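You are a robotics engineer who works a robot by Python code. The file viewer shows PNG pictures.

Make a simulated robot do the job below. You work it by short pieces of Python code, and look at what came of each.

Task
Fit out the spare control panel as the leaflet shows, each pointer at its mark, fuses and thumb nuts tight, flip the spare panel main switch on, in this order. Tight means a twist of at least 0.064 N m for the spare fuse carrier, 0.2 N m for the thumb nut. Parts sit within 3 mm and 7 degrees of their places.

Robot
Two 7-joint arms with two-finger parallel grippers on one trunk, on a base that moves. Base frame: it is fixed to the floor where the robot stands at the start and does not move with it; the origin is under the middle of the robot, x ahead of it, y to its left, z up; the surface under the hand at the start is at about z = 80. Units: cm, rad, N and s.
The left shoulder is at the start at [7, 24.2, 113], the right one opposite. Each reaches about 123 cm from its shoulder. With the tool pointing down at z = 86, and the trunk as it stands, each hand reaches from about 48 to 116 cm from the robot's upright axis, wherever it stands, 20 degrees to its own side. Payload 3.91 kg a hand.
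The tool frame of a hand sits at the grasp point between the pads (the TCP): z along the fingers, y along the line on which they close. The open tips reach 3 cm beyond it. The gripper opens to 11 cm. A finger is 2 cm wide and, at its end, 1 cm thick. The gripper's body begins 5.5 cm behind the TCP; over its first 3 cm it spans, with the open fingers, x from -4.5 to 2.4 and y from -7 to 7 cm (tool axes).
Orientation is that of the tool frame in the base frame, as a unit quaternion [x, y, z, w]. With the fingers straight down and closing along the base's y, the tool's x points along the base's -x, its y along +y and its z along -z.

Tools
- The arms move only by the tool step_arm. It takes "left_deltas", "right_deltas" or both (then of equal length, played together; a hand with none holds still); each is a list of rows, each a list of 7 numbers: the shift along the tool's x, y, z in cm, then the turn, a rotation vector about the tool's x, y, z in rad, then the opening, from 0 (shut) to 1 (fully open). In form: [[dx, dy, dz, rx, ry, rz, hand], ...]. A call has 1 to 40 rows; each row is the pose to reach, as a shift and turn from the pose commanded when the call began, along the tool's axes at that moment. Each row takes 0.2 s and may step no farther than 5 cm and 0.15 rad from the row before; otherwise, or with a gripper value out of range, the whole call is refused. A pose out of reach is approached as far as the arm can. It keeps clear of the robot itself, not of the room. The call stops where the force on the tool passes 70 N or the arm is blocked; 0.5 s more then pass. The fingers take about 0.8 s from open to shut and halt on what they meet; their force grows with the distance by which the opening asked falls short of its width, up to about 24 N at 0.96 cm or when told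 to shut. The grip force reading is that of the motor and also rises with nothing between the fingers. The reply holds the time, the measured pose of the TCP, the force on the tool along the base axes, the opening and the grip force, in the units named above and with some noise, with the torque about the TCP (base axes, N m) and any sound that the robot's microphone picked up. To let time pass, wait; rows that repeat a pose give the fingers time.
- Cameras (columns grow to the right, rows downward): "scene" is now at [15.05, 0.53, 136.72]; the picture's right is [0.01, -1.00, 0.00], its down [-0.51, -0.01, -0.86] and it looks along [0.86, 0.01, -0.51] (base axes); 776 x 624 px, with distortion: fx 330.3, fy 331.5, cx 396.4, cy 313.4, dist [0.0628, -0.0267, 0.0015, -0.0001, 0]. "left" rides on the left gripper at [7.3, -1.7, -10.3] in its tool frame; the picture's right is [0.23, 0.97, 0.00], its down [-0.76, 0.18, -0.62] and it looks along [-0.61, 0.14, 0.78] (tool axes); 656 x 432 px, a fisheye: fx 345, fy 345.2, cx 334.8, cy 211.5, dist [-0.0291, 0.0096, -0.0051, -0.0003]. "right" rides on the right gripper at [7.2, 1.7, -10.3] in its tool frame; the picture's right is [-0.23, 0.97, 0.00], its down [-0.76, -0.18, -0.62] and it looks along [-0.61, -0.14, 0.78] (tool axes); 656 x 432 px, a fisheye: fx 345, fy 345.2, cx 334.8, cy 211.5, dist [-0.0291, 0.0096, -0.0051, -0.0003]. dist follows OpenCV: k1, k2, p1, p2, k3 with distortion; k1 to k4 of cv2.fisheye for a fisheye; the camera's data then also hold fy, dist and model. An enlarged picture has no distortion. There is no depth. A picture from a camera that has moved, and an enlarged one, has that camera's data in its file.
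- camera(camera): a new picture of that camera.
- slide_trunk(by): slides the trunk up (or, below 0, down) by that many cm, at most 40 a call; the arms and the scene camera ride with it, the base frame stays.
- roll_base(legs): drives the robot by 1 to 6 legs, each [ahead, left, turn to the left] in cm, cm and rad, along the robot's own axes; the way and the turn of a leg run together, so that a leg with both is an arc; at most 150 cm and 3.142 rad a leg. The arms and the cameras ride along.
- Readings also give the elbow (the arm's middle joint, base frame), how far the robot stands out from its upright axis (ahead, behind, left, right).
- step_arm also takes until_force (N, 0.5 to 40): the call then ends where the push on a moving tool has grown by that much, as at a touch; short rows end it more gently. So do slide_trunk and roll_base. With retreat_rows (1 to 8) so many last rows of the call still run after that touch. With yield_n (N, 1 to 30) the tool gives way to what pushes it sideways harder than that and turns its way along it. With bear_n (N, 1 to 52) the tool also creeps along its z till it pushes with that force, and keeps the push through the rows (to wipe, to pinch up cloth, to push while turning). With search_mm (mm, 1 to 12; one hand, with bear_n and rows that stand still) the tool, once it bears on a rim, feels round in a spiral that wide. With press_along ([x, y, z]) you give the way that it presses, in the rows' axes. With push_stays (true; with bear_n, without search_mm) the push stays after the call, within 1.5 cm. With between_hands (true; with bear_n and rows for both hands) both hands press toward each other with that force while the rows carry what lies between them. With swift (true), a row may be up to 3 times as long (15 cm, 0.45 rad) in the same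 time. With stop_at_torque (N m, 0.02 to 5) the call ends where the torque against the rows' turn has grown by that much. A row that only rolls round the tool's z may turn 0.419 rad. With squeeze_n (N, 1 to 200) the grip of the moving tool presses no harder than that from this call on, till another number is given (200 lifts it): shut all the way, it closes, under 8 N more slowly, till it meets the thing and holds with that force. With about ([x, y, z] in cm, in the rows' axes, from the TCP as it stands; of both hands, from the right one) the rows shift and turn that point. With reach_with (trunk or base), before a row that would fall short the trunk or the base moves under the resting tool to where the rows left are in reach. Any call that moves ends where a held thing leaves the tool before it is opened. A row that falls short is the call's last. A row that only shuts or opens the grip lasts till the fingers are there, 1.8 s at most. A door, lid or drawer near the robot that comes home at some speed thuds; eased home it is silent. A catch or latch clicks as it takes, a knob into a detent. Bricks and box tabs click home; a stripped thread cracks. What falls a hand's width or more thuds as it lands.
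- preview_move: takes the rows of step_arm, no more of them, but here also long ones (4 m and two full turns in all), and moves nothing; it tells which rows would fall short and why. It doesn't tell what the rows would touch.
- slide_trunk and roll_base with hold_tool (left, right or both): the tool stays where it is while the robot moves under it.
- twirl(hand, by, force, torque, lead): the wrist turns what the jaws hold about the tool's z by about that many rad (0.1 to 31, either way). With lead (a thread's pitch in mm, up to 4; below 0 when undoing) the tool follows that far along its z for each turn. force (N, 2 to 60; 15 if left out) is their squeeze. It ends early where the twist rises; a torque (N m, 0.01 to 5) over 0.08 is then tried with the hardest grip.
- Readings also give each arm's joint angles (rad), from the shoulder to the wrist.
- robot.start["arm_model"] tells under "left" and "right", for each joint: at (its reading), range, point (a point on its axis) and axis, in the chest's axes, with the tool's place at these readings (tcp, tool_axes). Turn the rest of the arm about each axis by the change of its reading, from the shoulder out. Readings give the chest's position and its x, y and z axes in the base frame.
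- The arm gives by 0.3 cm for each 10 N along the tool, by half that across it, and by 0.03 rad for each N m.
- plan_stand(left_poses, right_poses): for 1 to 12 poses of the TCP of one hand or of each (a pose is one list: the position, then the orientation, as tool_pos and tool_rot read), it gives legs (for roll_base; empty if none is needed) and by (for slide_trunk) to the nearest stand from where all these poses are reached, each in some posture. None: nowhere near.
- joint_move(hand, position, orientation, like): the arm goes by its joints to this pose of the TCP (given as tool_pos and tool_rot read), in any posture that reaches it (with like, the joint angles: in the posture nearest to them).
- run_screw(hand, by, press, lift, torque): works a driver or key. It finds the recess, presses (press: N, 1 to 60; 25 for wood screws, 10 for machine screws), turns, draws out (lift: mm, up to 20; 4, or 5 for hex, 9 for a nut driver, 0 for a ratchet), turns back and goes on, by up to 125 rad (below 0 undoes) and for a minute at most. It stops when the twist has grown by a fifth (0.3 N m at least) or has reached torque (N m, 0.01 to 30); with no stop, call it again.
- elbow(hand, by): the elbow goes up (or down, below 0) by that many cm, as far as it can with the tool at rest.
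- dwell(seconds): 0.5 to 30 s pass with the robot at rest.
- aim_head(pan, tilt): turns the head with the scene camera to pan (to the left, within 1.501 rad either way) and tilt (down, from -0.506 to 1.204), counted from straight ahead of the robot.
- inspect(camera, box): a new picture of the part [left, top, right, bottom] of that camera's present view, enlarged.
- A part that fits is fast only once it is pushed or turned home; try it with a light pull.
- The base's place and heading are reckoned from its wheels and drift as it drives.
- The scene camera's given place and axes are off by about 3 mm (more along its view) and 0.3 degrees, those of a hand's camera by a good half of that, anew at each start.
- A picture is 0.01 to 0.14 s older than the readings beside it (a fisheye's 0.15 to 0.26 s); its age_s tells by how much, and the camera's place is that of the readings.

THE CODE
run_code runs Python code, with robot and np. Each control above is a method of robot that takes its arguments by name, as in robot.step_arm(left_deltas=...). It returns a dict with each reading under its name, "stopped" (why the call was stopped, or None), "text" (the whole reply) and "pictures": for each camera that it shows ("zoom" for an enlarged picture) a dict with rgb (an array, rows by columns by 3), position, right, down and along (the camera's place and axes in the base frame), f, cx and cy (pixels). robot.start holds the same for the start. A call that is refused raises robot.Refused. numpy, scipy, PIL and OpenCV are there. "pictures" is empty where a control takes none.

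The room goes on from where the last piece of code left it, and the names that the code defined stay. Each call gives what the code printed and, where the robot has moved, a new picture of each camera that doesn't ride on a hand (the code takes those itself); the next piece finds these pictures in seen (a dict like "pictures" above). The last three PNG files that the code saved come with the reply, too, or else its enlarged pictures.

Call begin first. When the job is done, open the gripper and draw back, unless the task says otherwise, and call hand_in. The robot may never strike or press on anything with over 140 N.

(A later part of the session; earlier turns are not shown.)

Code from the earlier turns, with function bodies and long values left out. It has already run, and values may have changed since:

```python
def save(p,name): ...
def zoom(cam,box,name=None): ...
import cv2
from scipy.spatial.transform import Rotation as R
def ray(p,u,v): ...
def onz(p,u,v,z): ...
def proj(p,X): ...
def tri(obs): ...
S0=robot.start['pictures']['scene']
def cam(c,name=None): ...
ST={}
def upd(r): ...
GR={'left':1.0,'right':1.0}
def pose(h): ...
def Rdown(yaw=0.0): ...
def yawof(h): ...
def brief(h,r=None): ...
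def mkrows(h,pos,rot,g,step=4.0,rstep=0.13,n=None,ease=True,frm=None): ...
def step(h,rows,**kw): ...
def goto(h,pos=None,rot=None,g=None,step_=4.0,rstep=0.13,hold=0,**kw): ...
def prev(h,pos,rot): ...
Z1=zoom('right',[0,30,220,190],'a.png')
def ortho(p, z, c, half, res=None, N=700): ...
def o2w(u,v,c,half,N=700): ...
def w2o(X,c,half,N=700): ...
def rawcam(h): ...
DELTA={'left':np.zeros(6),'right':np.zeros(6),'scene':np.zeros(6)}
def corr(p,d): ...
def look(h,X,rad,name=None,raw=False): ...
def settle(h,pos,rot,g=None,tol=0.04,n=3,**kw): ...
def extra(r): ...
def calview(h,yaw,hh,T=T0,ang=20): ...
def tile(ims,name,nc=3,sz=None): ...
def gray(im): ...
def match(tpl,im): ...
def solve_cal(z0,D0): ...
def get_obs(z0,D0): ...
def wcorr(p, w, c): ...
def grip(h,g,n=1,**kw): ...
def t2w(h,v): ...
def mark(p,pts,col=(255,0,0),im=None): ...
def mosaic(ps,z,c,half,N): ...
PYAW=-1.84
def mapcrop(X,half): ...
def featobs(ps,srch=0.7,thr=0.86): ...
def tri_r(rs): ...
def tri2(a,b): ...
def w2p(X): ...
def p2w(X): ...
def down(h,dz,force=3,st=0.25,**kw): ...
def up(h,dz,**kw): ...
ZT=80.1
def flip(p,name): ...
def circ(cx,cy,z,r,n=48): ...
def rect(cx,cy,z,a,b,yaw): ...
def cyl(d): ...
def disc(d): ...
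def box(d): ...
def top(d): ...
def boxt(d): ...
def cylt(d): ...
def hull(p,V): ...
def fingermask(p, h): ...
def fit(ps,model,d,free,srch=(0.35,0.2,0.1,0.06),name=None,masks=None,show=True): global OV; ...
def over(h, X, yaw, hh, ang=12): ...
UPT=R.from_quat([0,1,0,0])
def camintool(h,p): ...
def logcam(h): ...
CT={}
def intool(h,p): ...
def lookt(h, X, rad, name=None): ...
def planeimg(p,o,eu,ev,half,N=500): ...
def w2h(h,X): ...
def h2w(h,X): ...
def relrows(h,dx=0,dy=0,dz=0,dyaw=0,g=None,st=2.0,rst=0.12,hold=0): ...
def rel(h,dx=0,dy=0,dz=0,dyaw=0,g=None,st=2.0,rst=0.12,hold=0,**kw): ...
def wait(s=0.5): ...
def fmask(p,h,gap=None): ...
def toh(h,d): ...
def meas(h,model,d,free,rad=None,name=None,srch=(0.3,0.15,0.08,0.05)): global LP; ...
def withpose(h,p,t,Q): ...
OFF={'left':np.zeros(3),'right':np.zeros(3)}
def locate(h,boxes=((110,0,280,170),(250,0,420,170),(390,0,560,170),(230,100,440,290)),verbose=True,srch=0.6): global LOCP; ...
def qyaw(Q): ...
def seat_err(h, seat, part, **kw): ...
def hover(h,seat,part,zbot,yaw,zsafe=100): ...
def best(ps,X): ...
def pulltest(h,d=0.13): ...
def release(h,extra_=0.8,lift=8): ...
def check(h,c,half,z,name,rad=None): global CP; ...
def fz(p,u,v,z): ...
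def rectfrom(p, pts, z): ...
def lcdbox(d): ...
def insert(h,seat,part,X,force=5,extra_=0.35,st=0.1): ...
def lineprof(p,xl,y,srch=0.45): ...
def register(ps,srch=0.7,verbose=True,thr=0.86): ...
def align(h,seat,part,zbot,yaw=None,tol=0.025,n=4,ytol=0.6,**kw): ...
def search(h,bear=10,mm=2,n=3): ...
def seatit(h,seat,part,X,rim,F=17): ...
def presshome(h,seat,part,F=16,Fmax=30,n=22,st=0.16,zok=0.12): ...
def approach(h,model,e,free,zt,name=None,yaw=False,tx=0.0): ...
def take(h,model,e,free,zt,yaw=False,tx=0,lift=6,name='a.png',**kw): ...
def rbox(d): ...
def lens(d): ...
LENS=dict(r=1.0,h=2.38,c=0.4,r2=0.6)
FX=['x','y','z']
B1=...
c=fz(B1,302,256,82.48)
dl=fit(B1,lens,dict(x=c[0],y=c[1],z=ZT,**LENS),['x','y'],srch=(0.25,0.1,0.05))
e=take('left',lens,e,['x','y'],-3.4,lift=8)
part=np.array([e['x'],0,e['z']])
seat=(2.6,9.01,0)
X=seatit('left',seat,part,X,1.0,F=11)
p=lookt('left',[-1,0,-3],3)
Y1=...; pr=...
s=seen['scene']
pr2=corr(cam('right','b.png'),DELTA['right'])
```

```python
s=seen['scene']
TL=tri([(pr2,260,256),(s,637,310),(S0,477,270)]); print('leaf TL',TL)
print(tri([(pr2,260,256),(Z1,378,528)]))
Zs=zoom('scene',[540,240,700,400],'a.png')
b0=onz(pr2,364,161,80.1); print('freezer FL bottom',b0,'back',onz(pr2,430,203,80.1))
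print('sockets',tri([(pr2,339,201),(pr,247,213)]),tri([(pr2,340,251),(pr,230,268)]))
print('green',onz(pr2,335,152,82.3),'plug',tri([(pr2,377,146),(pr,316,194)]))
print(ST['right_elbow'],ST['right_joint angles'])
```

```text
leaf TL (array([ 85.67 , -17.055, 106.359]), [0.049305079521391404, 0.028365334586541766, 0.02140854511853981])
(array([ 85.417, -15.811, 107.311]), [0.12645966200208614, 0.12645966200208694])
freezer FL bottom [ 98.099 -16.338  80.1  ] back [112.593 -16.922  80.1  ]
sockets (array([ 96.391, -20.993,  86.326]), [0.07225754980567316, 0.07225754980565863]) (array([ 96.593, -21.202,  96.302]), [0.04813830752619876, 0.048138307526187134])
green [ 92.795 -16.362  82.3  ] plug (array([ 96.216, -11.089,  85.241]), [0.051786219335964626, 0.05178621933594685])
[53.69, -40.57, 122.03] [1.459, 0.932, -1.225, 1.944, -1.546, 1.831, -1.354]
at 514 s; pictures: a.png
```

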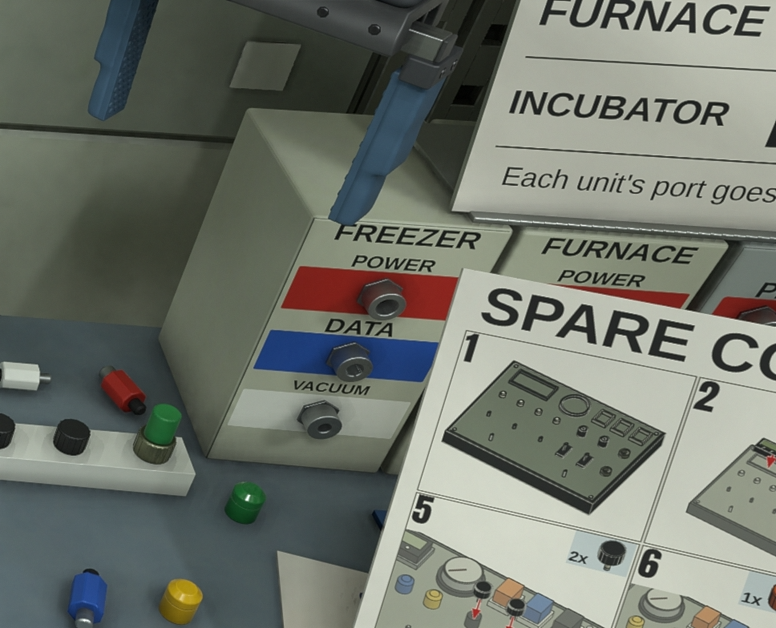

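```python
CT0={h:CT[h] for h in CT}; TAU={'left':0.,'right':0.}; UPH={h:UPT for h in CT}; TL_={h:R.identity() for h in CT}
def settilt(h,tau):
    TAU[h]=tau; T=R.from_euler('y',-tau,degrees=True); TL_[h]=T; UPH[h]=T*UPT; CT[h]=(T.apply(CT0[h][0]),T*CT0[h][1])
def Rv(h,yaw): return R.from_euler('z',yaw,degrees=True)*UPH[h]
def vpose(h): t,q=pose(h); return t,q*UPH[h].inv()
def yawof(h): return qyaw(vpose(h)[1])
def w2h(h,X): t,Q=vpose(h); return Q.inv().apply(np.array(X,float)-t)
def h2w(h,X): t,Q=vpose(h); return Q.apply(np.array(X,float))+t
def relrows(h,dx=0,dy=0,dz=0,dyaw=0,g=None,st=2.0,rst=0.12,hold=0):
    g=GR[h] if g is None else g
    n=int(max(1,np.ceil(max(np.linalg.norm([dx,dy,dz])/st,abs(np.radians(dyaw))/rst)-1e-9)))
    d=UPH[h].inv().apply([dx,dy,dz]); w=UPH[h].inv().apply([0,0,np.radians(dyaw)])
    rows=[[*map(float,d*t),*map(float,w*t),float(g)] for t in np.arange(1,n+1)/n]
    return rows+[rows[-1]]*hold
def fmask(p,h,gap=None):
    m=np.zeros(p['rgb'].shape[:2],np.uint8); g=(ST[h+'_finger_gap'] if gap is None else gap)/2
    for s in(-1,1):
        V=[[a*wd,s*(g+b),c] for a in(-1,1) for (b,c,wd) in((-0.05,-2.9,1.05),(1.15,-2.9,1.05),(1.6,-0.8,1.1),(-0.05,5,1.1),(2.0,5,1.2))]
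        cv2.fillConvexPoly(m,np.clip(hull(p,TL_[h].apply(np.array(V)))[0],-5000,5000).astype(np.int32),1)
    return m
def locate(h,boxes=((110,0,280,170),(250,0,420,170),(390,0,560,170),(230,100,440,290)),verbose=True,srch=0.6):
    t,Q=vpose(h); t=t+OFF[h]
    ps=[withpose(h,zoom(h,b),t,Q) for b in boxes]
    w,pc=register(ps,srch=srch,verbose=verbose)
    if w is None: return None
    Q2=R.from_rotvec(w[3:])*Q; t2=pc[0]['position']-Q2.apply(CT[h][0])
    global LOCP; LOCP=pc
    return t2,Q2
def hover(h,seat,part,zbot,yaw,zsafe=102):
    Rt=Rv(h,yaw+PYAW); Q=Rt*UPH[h].inv(); X=p2w([seat[0],seat[1],zbot])-Q.apply(part)-OFF[h]
    p,q=pose(h)
    if p[2]<zsafe-0.5: goto(h,[p[0],p[1],zsafe],q)
    goto(h,[X[0],X[1],zsafe],Rt)
    goto(h,X+[0,0,3],Rt); goto(h,X,Rt,step_=1.5); wait(); brief(h)
def search(h,bear=10,mm=2,n=3):
    kw={} if TAU[h]==0 else dict(press_along=[float(v) for v in UPH[h].inv().apply([0,0,-1])])
    r=step(h,[[0,0,0,0,0,0,GR[h]]]*n,bear_n=bear,search_mm=mm,**kw); brief(h); return r
def quad(o,a,b,d=0.7):
    o,a,b=map(np.array,(o,a,b)); u=np.linspace(0,1,int(np.linalg.norm(a)/d)+2); v=np.linspace(0,1,int(np.linalg.norm(b)/d)+2)
    return (o+u[:,None,None]*a+v[None,:,None]*b).reshape(-1,3)
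OBS={'leaflet':quad([71.1,-12.9,80.3],[14.5,-3.9,26.3],[-10.6,-41.7,0]),
 'freezer':np.vstack([quad([98.1,-16.3,80],[0,0,21.7],[-1.8,-55,0]),quad([98.1,-16.3,80],[0,0,21.7],[14.5,-0.5,0]),quad([98.1,-16.3,101.7],[14.5,-0.5,0],[-1.8,-55,0])]+[quad([96.3,-19.7,z-1.3],[0,0,2.6],[-1.7,-50,0]) for z in(86.3,91.3,96.3)]),
 'sign':quad([98,-25,102],[3,0,35],[-1.5,-45,0]),
 'coldbox':np.vstack([quad([92,10.5,80],[0,0,14],[0,13.5,0]),quad([92,10.5,94],[18,0,0],[0,13.5,0]),quad([92,10.5,80],[18,0,0],[0,0,14]),quad([92,24,80],[18,0,0],[0,0,14]),quad([96,16,96.5],[10,0,0],[0,2.5,0])]),
 'rods':np.vstack([quad([79,71.4,83],[0,0,12.2],[0.1,0,0]),quad([86.8,55.9,83],[0,0,12.2],[0.1,0,0])]),
 'rack':np.vstack([circ(96.2,-11.1,85.3,0.9),circ(96.2,-5,84.2,1.1),circ(96.2,-0.2,84.2,1.1)])}
def sdbox(P,lo,hi):
    d=np.maximum(np.array(lo)-P,P-np.array(hi)); return np.linalg.norm(np.maximum(d,0),axis=1)+np.minimum(d.max(1),0)
def sdcap(P,a,b,r):
    a=np.array(a,float);b=np.array(b,float); t=np.clip((P-a)@(b-a)/max((b-a)@(b-a),1e-9),0,1); return np.linalg.norm(P-a-t[:,None]*(b-a),axis=1)-r
def clear(h,t=None,q=None,elbow=None,lim=6):
    if t is None: t,q=pose(h); elbow=ST[h+'_elbow']
    H=q*UPT.inv(); out=[]; sy=-1 if h=='left' else 1
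    for k,O in OBS.items():
        P=H.inv().apply(O-np.array(t))
        parts={'body':sdbox(P,[-2.4,-7,5.5],[4.5,7,11.5]),'flange':np.maximum(np.hypot(P[:,0],P[:,1])-4.7,np.abs(P[:,2]-13.5)-2.5),'wrist':sdcap(P,[0,0,19],[0,0,19.1],5.8),'cam':sdcap(P,[-8.2,1.9*sy,11.5],[-5,1.2*sy,13],2.8)}
        if elbow is not None: parts['forearm']=sdcap(O,np.array(t)+H.apply([0,0,19]),elbow,6)
        out+=[(round(float(v.min()),1),k,n) for n,v in parts.items() if v.min()<lim]
    return sorted(out)
for yaw,tau in((-60,33),(-70,30),(-65,28),(-75,35)):
    settilt('left',tau); V=R.from_euler('z',yaw,degrees=True); t=np.array([92.8,-16.4,ZT+1.4])+V.apply(TL_['left'].apply([0,0,2.1]))
    print('green',yaw,tau,t,clear('left',t,Rv('left',yaw),[68,33,112]))
for yaw,tau in((-90,0),(-90,12),(-90,20)):
    settilt('left',tau); V=R.from_euler('z',yaw,degrees=True); t=np.array([84.2,-9.7,ZT+1.3])+V.apply(TL_['left'].apply([0,0,2.1]))
    print('yellow',yaw,tau,t,clear('left',t,Rv('left',yaw),[62,37,112]))
    t=np.array([96.2,-11.1,84.3])+V.apply(TL_['left'].apply([0,0,2.1]))
    print('plug',yaw,tau,t,clear('left',t,Rv('left',yaw),[70,35,112]))
settilt('left',0)
```

```text
green -60 33 [ 92.228 -15.409  83.261] [(2.3, 'rack', 'body'), (2.9, 'freezer', 'body'), (4.6, 'leaflet', 'body'), (4.7, 'leaflet', 'forearm'), (4.9, 'freezer', 'flange'), (4.9, 'leaflet', 'wrist'), (5.7, 'leaflet', 'flange'), (5.8, 'rack', 'flange')]
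green -70 30 [ 92.441 -15.413  83.319] [(1.6, 'freezer', 'body'), (2.0, 'rack', 'body'), (4.1, 'freezer', 'flange'), (5.0, 'leaflet', 'body'), (5.5, 'rack', 'flange'), (5.6, 'leaflet', 'forearm'), (5.8, 'leaflet', 'wrist')]
green -65 28 [ 92.383 -15.506  83.354] [(1.8, 'freezer', 'body'), (2.2, 'rack', 'body'), (4.1, 'freezer', 'flange'), (4.5, 'leaflet', 'forearm'), (4.7, 'leaflet', 'wrist'), (4.9, 'leaflet', 'body'), (5.7, 'leaflet', 'flange')]
green -75 35 [ 92.488 -15.237  83.22 ] [(1.5, 'rack', 'body'), (2.0, 'freezer', 'body'), (4.5, 'freezer', 'flange'), (4.6, 'rack', 'flange'), (5.1, 'leaflet', 'body')]
yellow -90 0 [84.2 -9.7 83.5] [(0.3, 'leaflet', 'body'), (0.5, 'leaflet', 'forearm'), (0.7, 'leaflet', 'wrist'), (1.8, 'leaflet', 'flange'), (5.5, 'rack', 'body')]
plug -90 0 [ 96.2 -11.1  86.4] [(0.7, 'freezer', 'body'), (0.7, 'freezer', 'forearm'), (0.8, 'freezer', 'flange'), (0.9, 'freezer', 'wrist')]
yellow -90 12 [84.2   -9.263 83.454] [(2.0, 'leaflet', 'body'), (4.8, 'leaflet', 'flange'), (4.8, 'leaflet', 'forearm'), (5.0, 'leaflet', 'wrist'), (5.7, 'rack', 'body')]
plug -90 12 [ 96.2   -10.663  86.354] [(2.4, 'freezer', 'body'), (3.1, 'freezer', 'flange'), (4.3, 'freezer', 'forearm'), (4.5, 'freezer', 'wrist')]
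yellow -90 20 [84.2   -8.982 83.373] [(3.1, 'leaflet', 'body'), (5.3, 'rack', 'body'), (5.9, 'leaflet', 'flange')]
plug -90 20 [ 96.2   -10.382  86.273] [(3.6, 'freezer', 'body'), (4.3, 'freezer', 'flange')]
at 514 s; pictures: none, as the robot has not moved
```

```python
goto('right',[66,-8,120],Rdown(0)); goto('right',[52,-26,120],Rdown(0)); brief('right')
c=fz(Y1,346,275,82.48); dl=fit(Y1,lens,dict(x=c[0],y=c[1],z=ZT,**LENS),['x','y'],srch=(0.25,0.1,0.05))
goto('left',[76,35,110],Rdown(-30),g=3.3/11)
settilt('left',20)
prev('left',[dl['x'],dl['y']+0.7,83.4],Rv('left',-90))
goto('left',[82,10,104],Rv('left',-90)); print(clear('left'),ST['left_elbow'])
goto('left',[dl['x'],-3,93],Rv('left',-90)); print(clear('left'),ST['left_elbow'])
goto('left',[dl['x'],dl['y']+1.5,88],Rv('left',-90),until_force=8); wait(); print(clear('left'),ST['left_elbow']); brief('left')
e=meas('left',lens,toh('left',dl),['x','y'],rad=2.4,name='a.png'); print(toh('left',dl)); cam('left','b.png')
```

```text
right pos [ 51.91 -26.23 120.01] yaw 0.2 zax [-0.004  0.004 -1.   ] F [-0.8 -0.3 -0.1] T [ 0.01 -0.01 -0.01] gap 10.96 gf 0.0 stop None
fit {'x': 84.059, 'y': -9.87, 'z': 80.1, 'r': 1.0, 'h': 2.38, 'c': 0.4, 'r2': 0.6} n 120 med 0.001 inl 1.00
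every row is in reach
[] [69.47, 64.54, 112.26]
[] [70.32, 52.17, 107.47]
[(4.4, 'leaflet', 'body'), (5.6, 'leaflet', 'flange')] [69.68, 46.74, 105.12]
left pos [84.01 -8.22 87.93] yaw -89.9 zax [ 0.003 -0.34  -0.94 ] F [0.  0.5 0.3] T [-0.03 -0.04  0.03] gap 3.31 gf 0.0 stop None
fit {'x': 1.278, 'y': -0.044, 'z': np.float64(-7.826), 'r': 1.0, 'h': 2.38, 'c': 0.4, 'r2': 0.6} n 120 med 0.006 inl 1.00
{'x': np.float64(1.6678961024591514), 'y': np.float64(0.025499429955419525), 'z': np.float64(-7.826342823720107), 'r': 1.0, 'h': 2.38, 'c': 0.4, 'r2': 0.6}
at 530 s; pictures: scene, a.png, b.png
```

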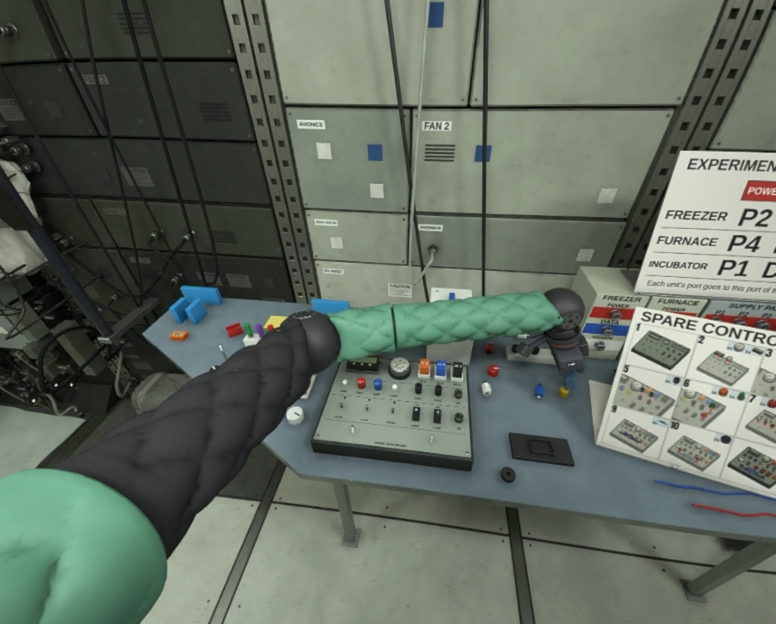

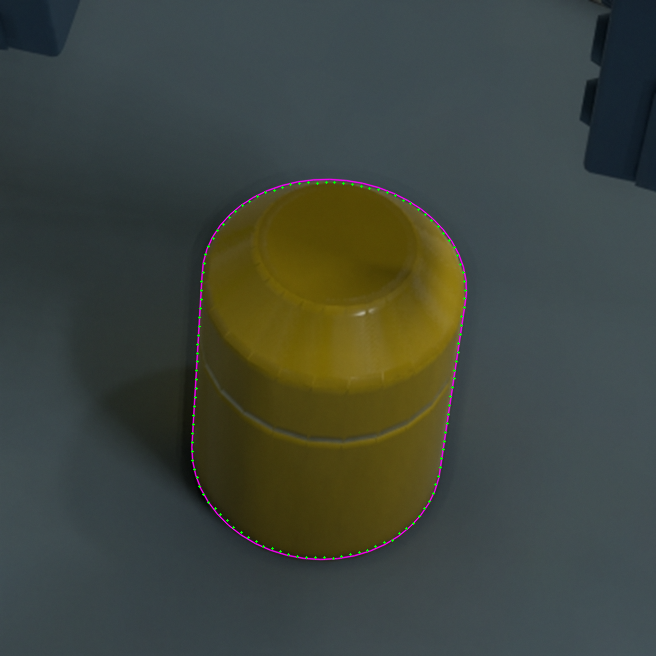

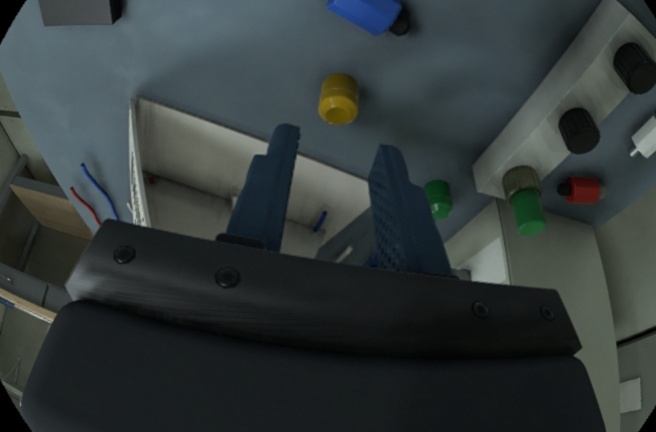

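```python
e=meas('left',lens,e,FX,rad=2.4,srch=(0.15,0.08,0.05))
e['z']=0.5*e['z']+0.5*toh('left',dl)['z']; e=meas('left',lens,e,['x','y'],rad=2.4,srch=(0.15,0.08,0.05))
e=take('left',lens,e,FX,-3.38,tx=0.72,lift=6); print(clear('left'),ST['left_elbow'])
goto('left',[83,0,98],Rv('left',-90)); goto('left',[80,20,102],Rv('left',-45))
```

```text
fit {'x': 1.371, 'y': -0.033, 'z': -7.948, 'r': 1.0, 'h': 2.38, 'c': 0.4, 'r2': 0.6} n 120 med 0.004 inl 0.99
fit {'x': 1.322, 'y': -0.038, 'z': np.float64(-7.887), 'r': 1.0, 'h': 2.38, 'c': 0.4, 'r2': 0.6} n 120 med 0.005 inl 1.00
fit {'x': 0.707, 'y': -0.05, 'z': -3.538, 'r': 1.0, 'h': 2.38, 'c': 0.4, 'r2': 0.6} n 120 med 0.006 inl 0.97
left pos [84.   -9.03 83.58] yaw -89.9 zax [ 0.003 -0.34  -0.94 ] F [ 0.4  0.7 -0.9] T [0.05 0.   0.01] gap 3.31 gf 0.1 stop None
left pos [83.99 -9.04 83.57] yaw -89.9 zax [ 0.002 -0.341 -0.94 ] F [-0.5 -0.3 -0.1] T [ 0.   -0.03  0.03] gap 1.93 gf 23.8 stop None
fit {'x': 0.799, 'y': 0.044, 'z': -3.538, 'r': 1.0, 'h': 2.38, 'c': 0.4, 'r2': 0.6} n 58 med 0.018 inl 0.91
left pos [83.85 -9.01 89.6 ] yaw -89.9 zax [ 0.002 -0.341 -0.94 ] F [0.1 0.6 0.2] T [0.02 0.02 0.02] gap 1.93 gf 24.2 stop None
fit {'x': 0.731, 'y': 0.02, 'z': -3.452, 'r': 1.0, 'h': 2.38, 'c': 0.4, 'r2': 0.6} n 56 med 0.003 inl 1.00
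fit {'x': 0.819, 'y': 0.038, 'z': -3.538, 'r': 1.0, 'h': 2.38, 'c': 0.4, 'r2': 0.6} n 56 med 0.008 inl 1.00
[(3.9, 'leaflet', 'body'), (5.0, 'leaflet', 'flange')] [69.96, 46.13, 105.92]
at 541 s; pictures: scene, a.png
```

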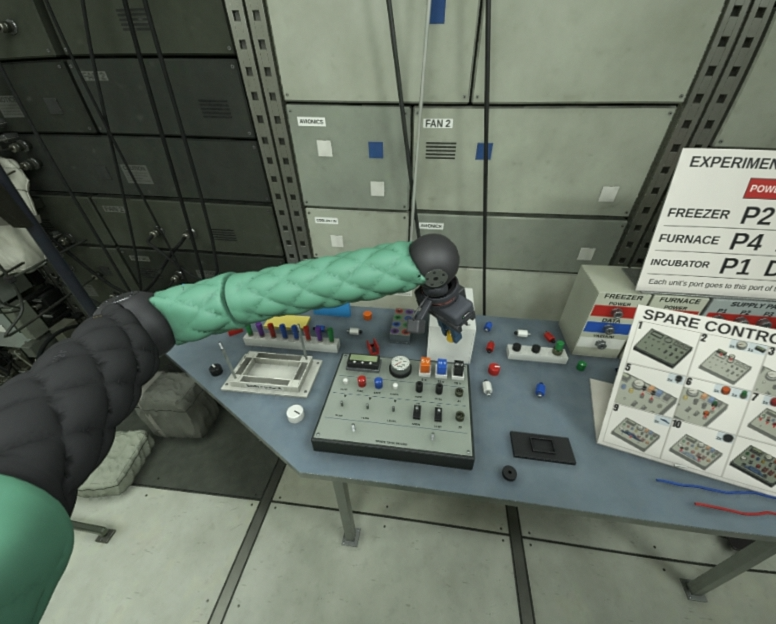

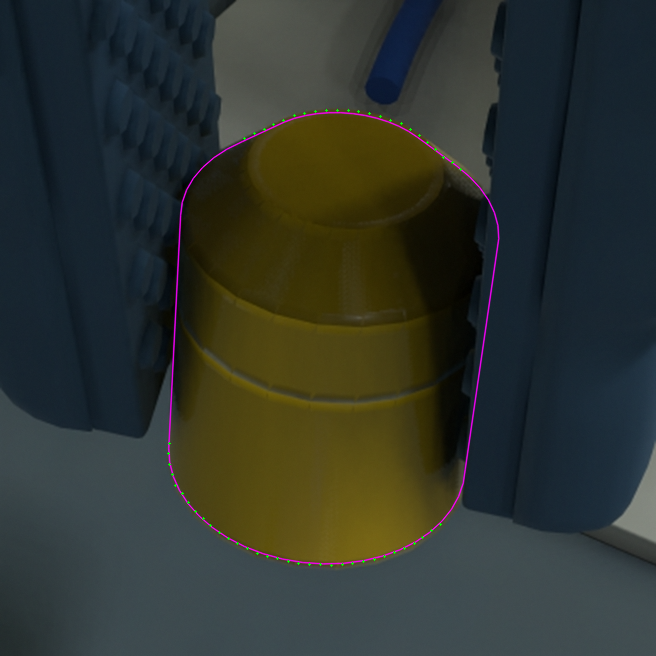

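```python
part=np.array([0.72,0,-3.44]); seat=(2.604,0.995,0)
hover('left',seat,part,3.5,0,zsafe=100); print(ST['left_elbow'],clear('left'))
X=align('left',seat,part,1.6,tol=0.05)
p=lookt('left',[0,0,-4],3); flip(p,'b.png'); cam('left','c.png')
if X is not None:
    X=seatit('left',seat,part,X,1.0,F=11)
    p=lookt('left',[0,0,-3],3); flip(p,'a.png')
```

```text
left pos [77.23 31.37 91.47] yaw -1.9 zax [ 0.345 -0.012 -0.939] F [-0.8  0.  -0.3] T [ 0.01 -0.01  0.01] gap 1.93 gf 24.1 stop None
[58.98, 80.25, 104.53] []
reg ['12V', '28V', 'FAIL', 'FUSE1', 'FUSE2', 'LINK', 'ON1', 'ON2', 'PASS', 'POWER', 't1', 't2', 't3'] 0 lamps 37 line pts; w [-0.097 -0.073 -0.009] [0.0021, 0.0007, -0.0002] med res 0.16
part at [2.496 0.985 3.468] hand yaw on panel -0.04 tilt [-0.002 -0.002] map-reading [ 0.019 -0.11   0.137]
part at [2.617 1.029 1.607] hand yaw on panel -0.04 tilt [-0.002 -0.002] map-reading [ 0.102 -0.1    0.156]
  >> ['heard: snap', "stopped in row 20 (left hand): the force on the tool changed by as much as was asked; the commanded pose now lies on the row's line, as far along as the tool got"]
left pos [77.25 31.26 88.15] yaw -2.0 zax [ 0.345 -0.012 -0.939] F [ 2.4 -0.7 -0.5] T [-0.09  0.03 -0.02] gap 1.93 gf 23.8 stop stopped in row 20 (left hand): the force on the tool changed by as much as was asked; the commanded pose now lies on the row's line, as far along as the tool got
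part at [2.668 0.991 0.024] hand yaw on panel -0.09 tilt [-0. -0.] map-reading [0.177 0.006 0.014]
  F [1.75, 0.49, 4.31] part [2.669 0.988 0.022]
  F [1.42, 1.0, 8.85] part [2.67  0.991 0.018]
  F [1.19, 1.0, 11.86] part [2.671 0.991 0.02 ]
  unloaded [1.35, 0.29, 1.67]
at 556 s; pictures: scene, b.png, c.png, a.png
```

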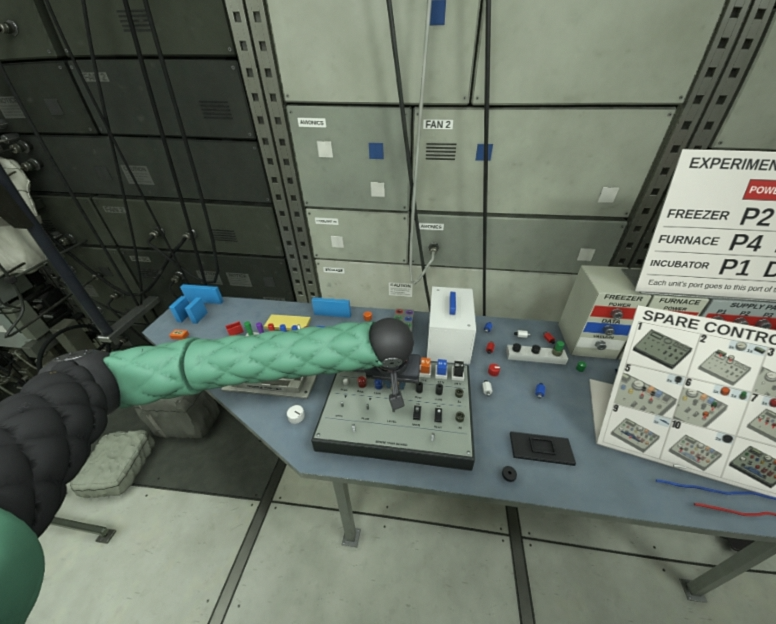

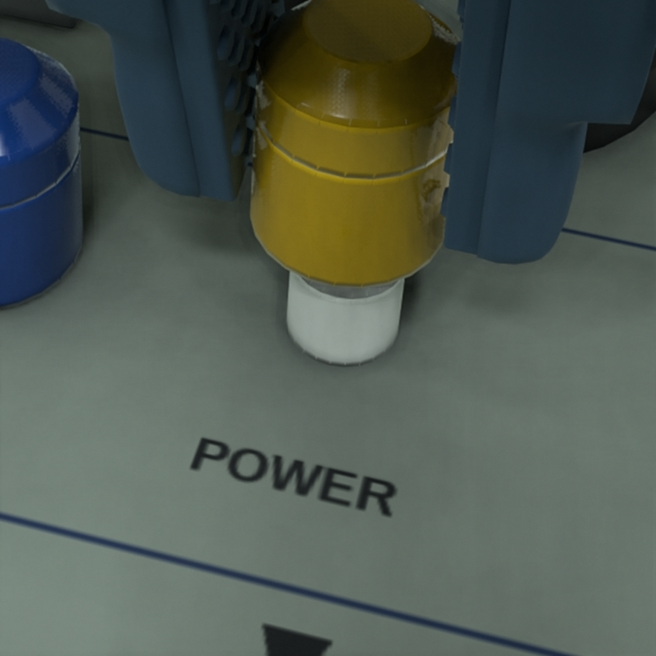

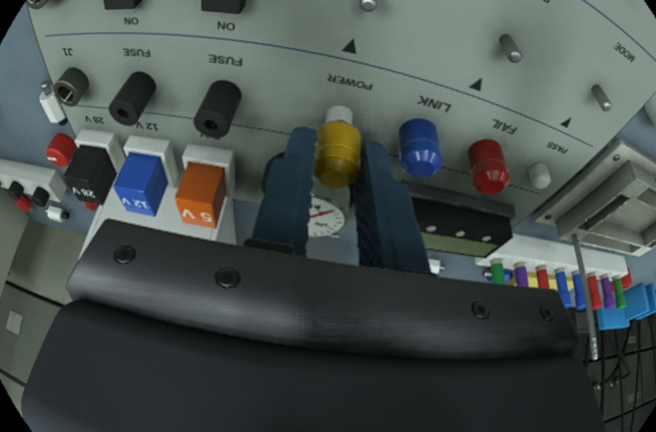

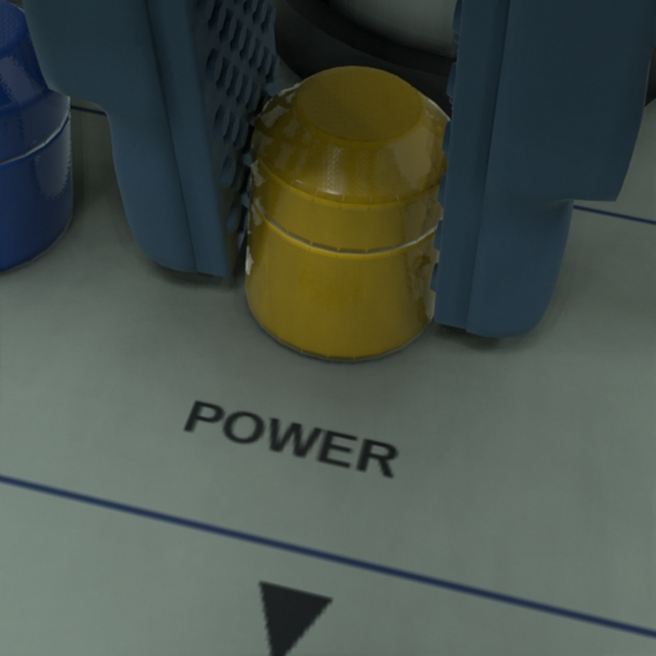

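```python
release('left',0.6,lift=14)
settilt('left',33)
goto('left',[82,15,104],Rv('left',-60),g=3.2/11); r=upd(robot.elbow(hand='left',by=8)); print(clear('left'),ST['left_elbow'])
GL=np.array([92.8,-16.4,ZT]); V=R.from_euler('z',-60,degrees=True); tg=GL+V.apply([-1.14,0,3.2]); ax=V.apply(TL_['left'].apply([0,0,1]))
prev('left',tg,Rv('left',-60))
for k in(16,10,6):
    goto('left',tg+ax*k,Rv('left',-60),until_force=None if k>12 else 8) if k<=12 else goto('left',tg+ax*k,Rv('left',-60))
    print(k,clear('left'),ST['left_elbow'])
wait(); brief('left'); cam('left','b.png')
dl=dict(x=GL[0],y=GL[1],z=ZT,**LENS)
e=meas('left',lens,toh('left',dl),['x','y'],rad=2.4,name='a.png'); print(toh('left',dl))
```

```text
[] [67.12, 73.27, 118.13]
every row is in reach
16 [(4.6, 'leaflet', 'body')] [72.47, 50.86, 114.32]
10 [(2.2, 'leaflet', 'body'), (5.8, 'leaflet', 'flange')] [71.55, 46.8, 110.73]
6 [(2.1, 'leaflet', 'body'), (5.6, 'leaflet', 'flange')] [71.05, 44.77, 110.16]
left pos [ 90.5  -12.65  88.44] yaw -59.5 zax [ 0.281 -0.473 -0.835] F [-0.8 -0.3  0.7] T [-0.02  0.01  0.01] gap 3.2 gf 0.0 stop None
fit {'x': 4.46, 'y': 0.061, 'z': np.float64(-8.368), 'r': 1.0, 'h': 2.38, 'c': 0.4, 'r2': 0.6} n 120 med 0.005 inl 0.99
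{'x': np.float64(4.344861816482292), 'y': np.float64(0.05145968356747811), 'z': np.float64(-8.368251173132974), 'r': 1.0, 'h': 2.38, 'c': 0.4, 'r2': 0.6}
at 572 s; pictures: scene, b.png, a.png
```

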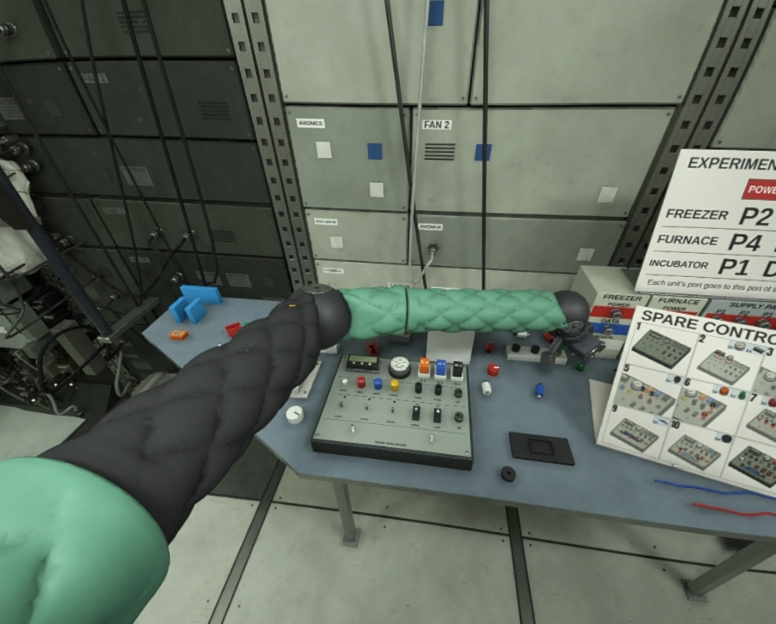

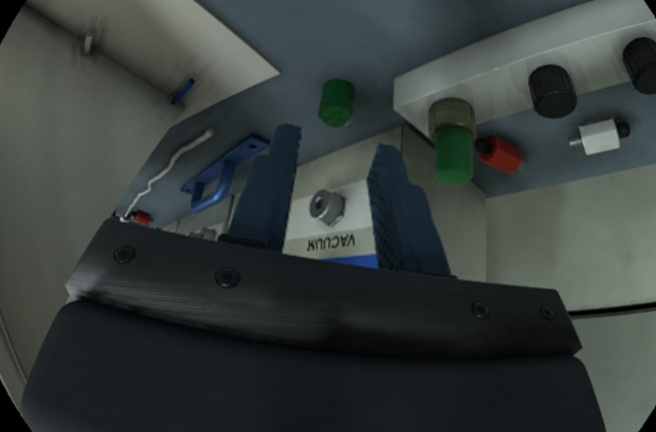

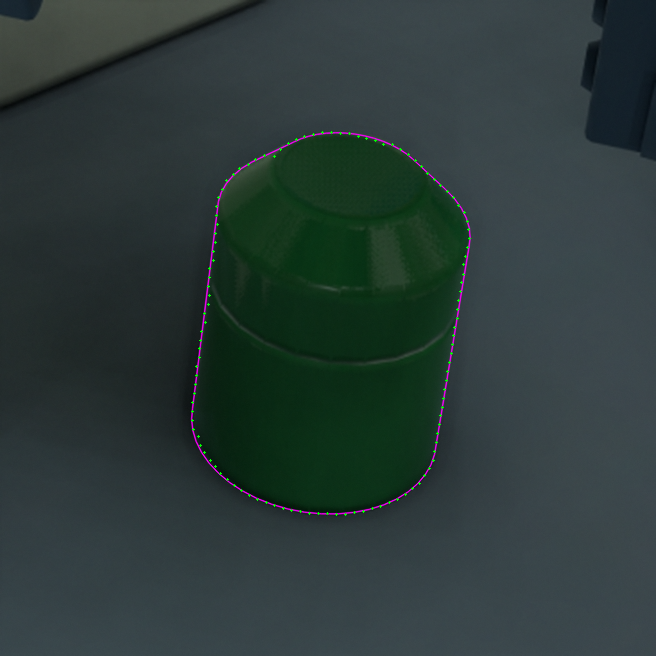

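```python
r=rel('left',e['x']-1.14-0.6,e['y'],e['z']+3.3+1.2,st=0.5,until_force=5); wait(); print(clear('left'),ST['left_elbow']); brief('left')
assert not r['stopped']
e=meas('left',lens,dict(e,x=1.74,y=0,z=ZT-pose('left')[0][2]),['x','y'],rad=2.4); e3=meas('left',lens,e,FX,rad=2.4,srch=(0.12,0.06))
e=take('left',lens,e,['x','y'],-3.33,tx=1.14,lift=2); print(clear('left'),ST['left_elbow'])
rel('left',-3.5,0,4); rel('left',-8,0,8); print(clear('left'),ST['left_elbow']); wait()
e3=meas('left',lens,e,FX,rad=2.4,srch=(0.12,0.06),name='b.png')
```

```text
[(3.6, 'freezer', 'body'), (3.8, 'rack', 'body'), (3.9, 'leaflet', 'body'), (4.9, 'leaflet', 'forearm'), (5.1, 'leaflet', 'wrist'), (5.3, 'freezer', 'flange'), (5.7, 'leaflet', 'flange')] [69.84, 41.35, 108.37]
left pos [ 92.1  -14.82  84.53] yaw -59.5 zax [ 0.279 -0.469 -0.838] F [-0.4  0.6  0.1] T [ 0.01 -0.02 -0.02] gap 3.2 gf 0.0 stop None
fit {'x': 1.729, 'y': -0.018, 'z': np.float64(-4.43), 'r': 1.0, 'h': 2.38, 'c': 0.4, 'r2': 0.6} n 120 med 0.011 inl 0.88
fit {'x': 1.927, 'y': 0.007, 'z': -4.571, 'r': 1.0, 'h': 2.38, 'c': 0.4, 'r2': 0.6} n 120 med 0.009 inl 0.97
fit {'x': 1.001, 'y': -0.007, 'z': np.float64(-3.345), 'r': 1.0, 'h': 2.38, 'c': 0.4, 'r2': 0.6} n 114 med 0.018 inl 0.78
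fit {'x': 1.149, 'y': -0.053, 'z': np.float64(-3.345), 'r': 1.0, 'h': 2.38, 'c': 0.4, 'r2': 0.6} n 117 med 0.017 inl 0.77
left pos [ 92.42 -15.32  83.46] yaw -59.5 zax [ 0.279 -0.469 -0.838] F [-0.2 -0.2  0.6] T [ 0.02  0.03 -0.02] gap 3.2 gf 0.1 stop None
left pos [ 92.42 -15.33  83.43] yaw -59.5 zax [ 0.279 -0.469 -0.838] F [-0.2 -0.6  0.3] T [0.01 0.02 0.01] gap 1.86 gf 23.7 stop None
fit {'x': 1.248, 'y': -0.006, 'z': np.float64(-3.345), 'r': 1.0, 'h': 2.38, 'c': 0.4, 'r2': 0.6} n 57 med 0.006 inl 0.95
left pos [ 92.22 -15.32  85.58] yaw -59.6 zax [ 0.279 -0.469 -0.838] F [-0.3 -0.2  0. ] T [0.02 0.04 0.01] gap 1.86 gf 23.7 stop None
fit {'x': 1.346, 'y': 0.012, 'z': -3.384, 'r': 1.0, 'h': 2.38, 'c': 0.4, 'r2': 0.6} n 57 med 0.006 inl 0.98
fit {'x': 1.281, 'y': 0.002, 'z': np.float64(-3.345), 'r': 1.0, 'h': 2.38, 'c': 0.4, 'r2': 0.6} n 57 med 0.005 inl 1.00
[(3.1, 'freezer', 'body'), (3.5, 'leaflet', 'body'), (4.4, 'rack', 'body'), (4.5, 'leaflet', 'forearm'), (4.7, 'leaflet', 'wrist'), (5.1, 'freezer', 'flange'), (5.2, 'leaflet', 'flange')] [70.14, 41.19, 108.32]
[] [72.05, 53.45, 114.68]
fit {'x': 1.254, 'y': -0.002, 'z': -3.336, 'r': 1.0, 'h': 2.38, 'c': 0.4, 'r2': 0.6} n 57 med 0.003 inl 1.00
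at 584 s; pictures: scene, a.png, b.png
```

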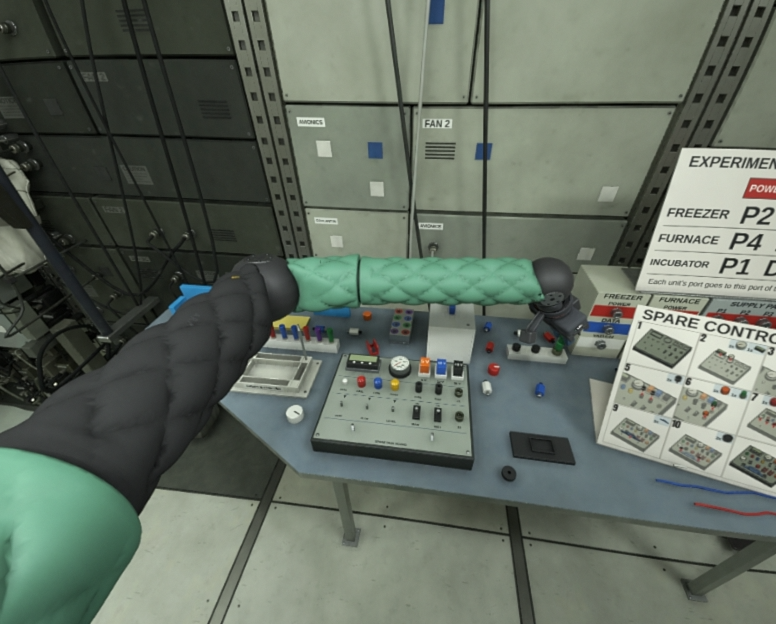

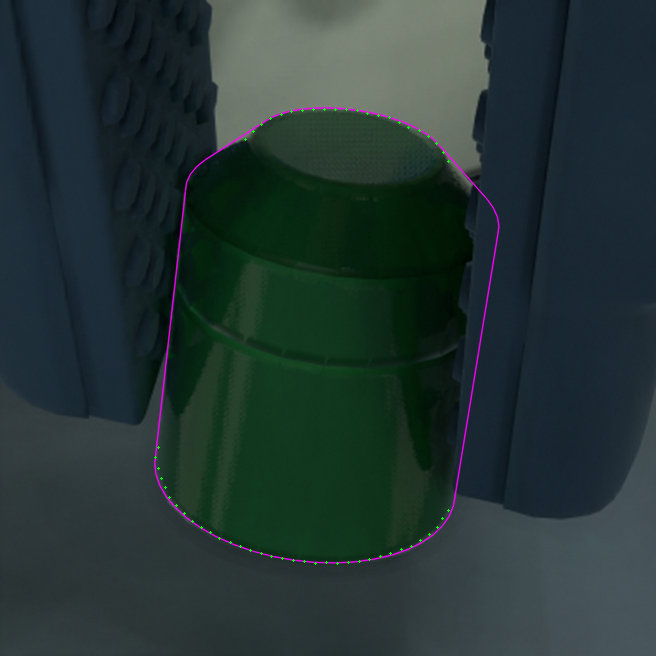

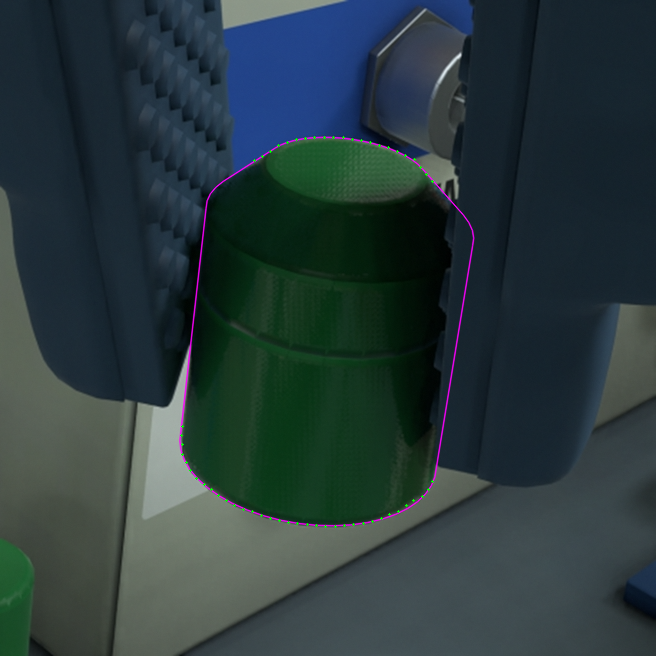

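```python
part=np.array([1.26,0,-3.34]); seat=(2.597,13.019,0)
goto('left',[84,5,103],Rv('left',-60)); goto('left',[78,30,103],Rv('left',-20))
hover('left',seat,part,3.5,0,zsafe=101); print(ST['left_elbow'],clear('left'))
X=align('left',seat,part,1.6,tol=0.05)
p=lookt('left',[0.5,0,-4],3); flip(p,'b.png')
if X is not None:
    X=seatit('left',seat,part,X,1.0,F=11)
    p=lookt('left',[0.5,0,-3],3); flip(p,'a.png')
```

```text
left pos [77.04 43.34 91.51] yaw -2.3 zax [ 0.548 -0.017 -0.836] F [-0.3  0.2  0.9] T [0.03 0.02 0.02] gap 1.86 gf 24.1 stop None
[51.46, 91.31, 113.25] []
reg ['FAIL', 'LINK', 'PASS', 'POWER', 't1', 't2'] 0 lamps 18 line pts; w [ 0.076 -0.027 -0.03 ] [0.0004, -0.0001, 0.0003] med res 0.19
part at [ 2.644 12.993  3.597] hand yaw on panel -0.44 tilt [-0.004 -0.006] map-reading [ 0.196 -0.071  0.121]
part at [ 2.603 13.106  1.578] hand yaw on panel -0.41 tilt [-0.004 -0.006] map-reading [0.2   0.003 0.133]
part at [ 2.588 13.009  1.549] hand yaw on panel -0.41 tilt [-0.004 -0.006] map-reading [ 0.142 -0.013  0.064]
  >> ['heard: snap', "stopped in row 19 (left hand): the force on the tool changed by as much as was asked; the commanded pose now lies on the row's line, as far along as the tool got"]
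left pos [77.07 43.41 88.  ] yaw -2.3 zax [ 0.549 -0.019 -0.835] F [1.  0.9 1.6] T [-0.07  0.02  0.  ] gap 1.86 gf 24.0 stop stopped in row 19 (left hand): the force on the tool changed by as much as was asked; the commanded pose now lies on the row's line, as far along as the tool got
part at [ 2.604 12.998  0.062] hand yaw on panel -0.37 tilt [-0.004 -0.003] map-reading [ 0.128 -0.126  0.097]
  F [1.18, 2.87, 4.71] part [ 2.605 13.004  0.06 ]
  F [0.79, 3.37, 9.97] part [ 2.625 13.007  0.058]
  F [1.03, 1.67, 12.29] part [ 2.627 13.006  0.058]
  unloaded [0.19, -0.08, -1.43]
at 603 s; pictures: scene, b.png, a.png
```

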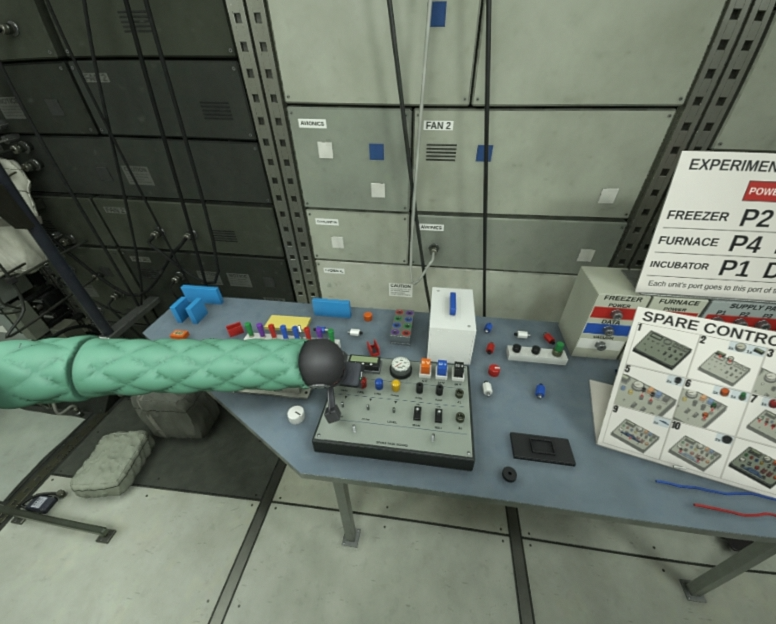

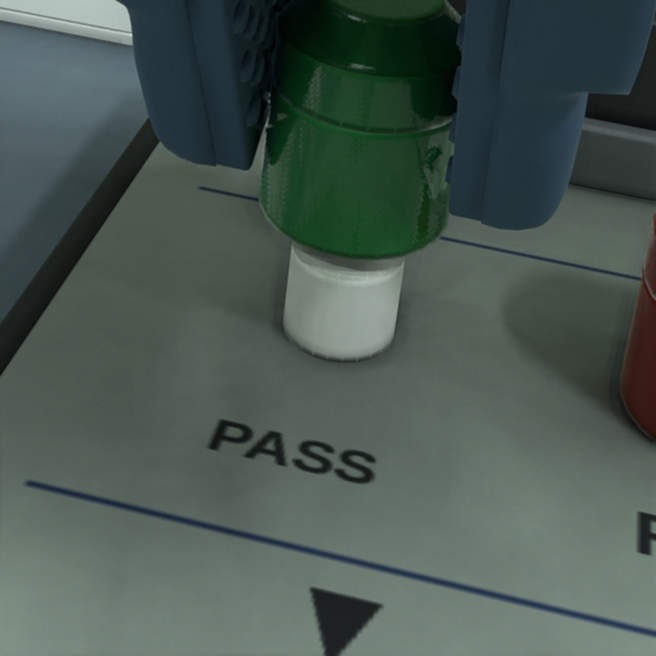

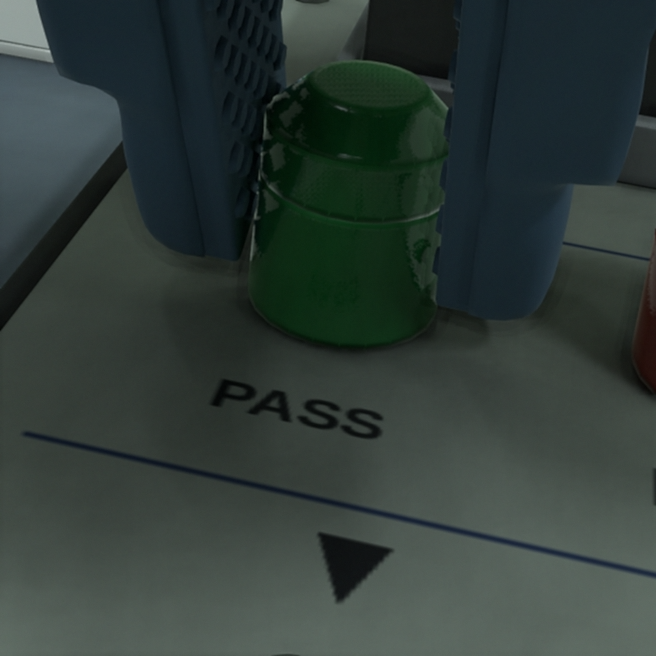

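```python
release('left',0.6,lift=14); settilt('left',0)
goto('left',[77,37,103],Rv('left',0),g=1.0); wait()
check('left',(2.6,7),8,2.38,'a.png')
goto('left',[84,15,108],Rv('left',-45),g=3.4/11); print(clear('left'),ST['left_elbow'])
goto('left',[93,2.5,101],Rv('left',-60)); wait(); print(clear('left'),ST['left_elbow'])
cam('left','c.png'); F1=look('left',[96.2,-2.5,83.5],4.5); flip(F1,'b.png')
```

```text
[] [71.1, 63.74, 120.91]
[] [72.85, 48.88, 119.39]
at 614 s; pictures: scene, a.png, c.png, b.png
```

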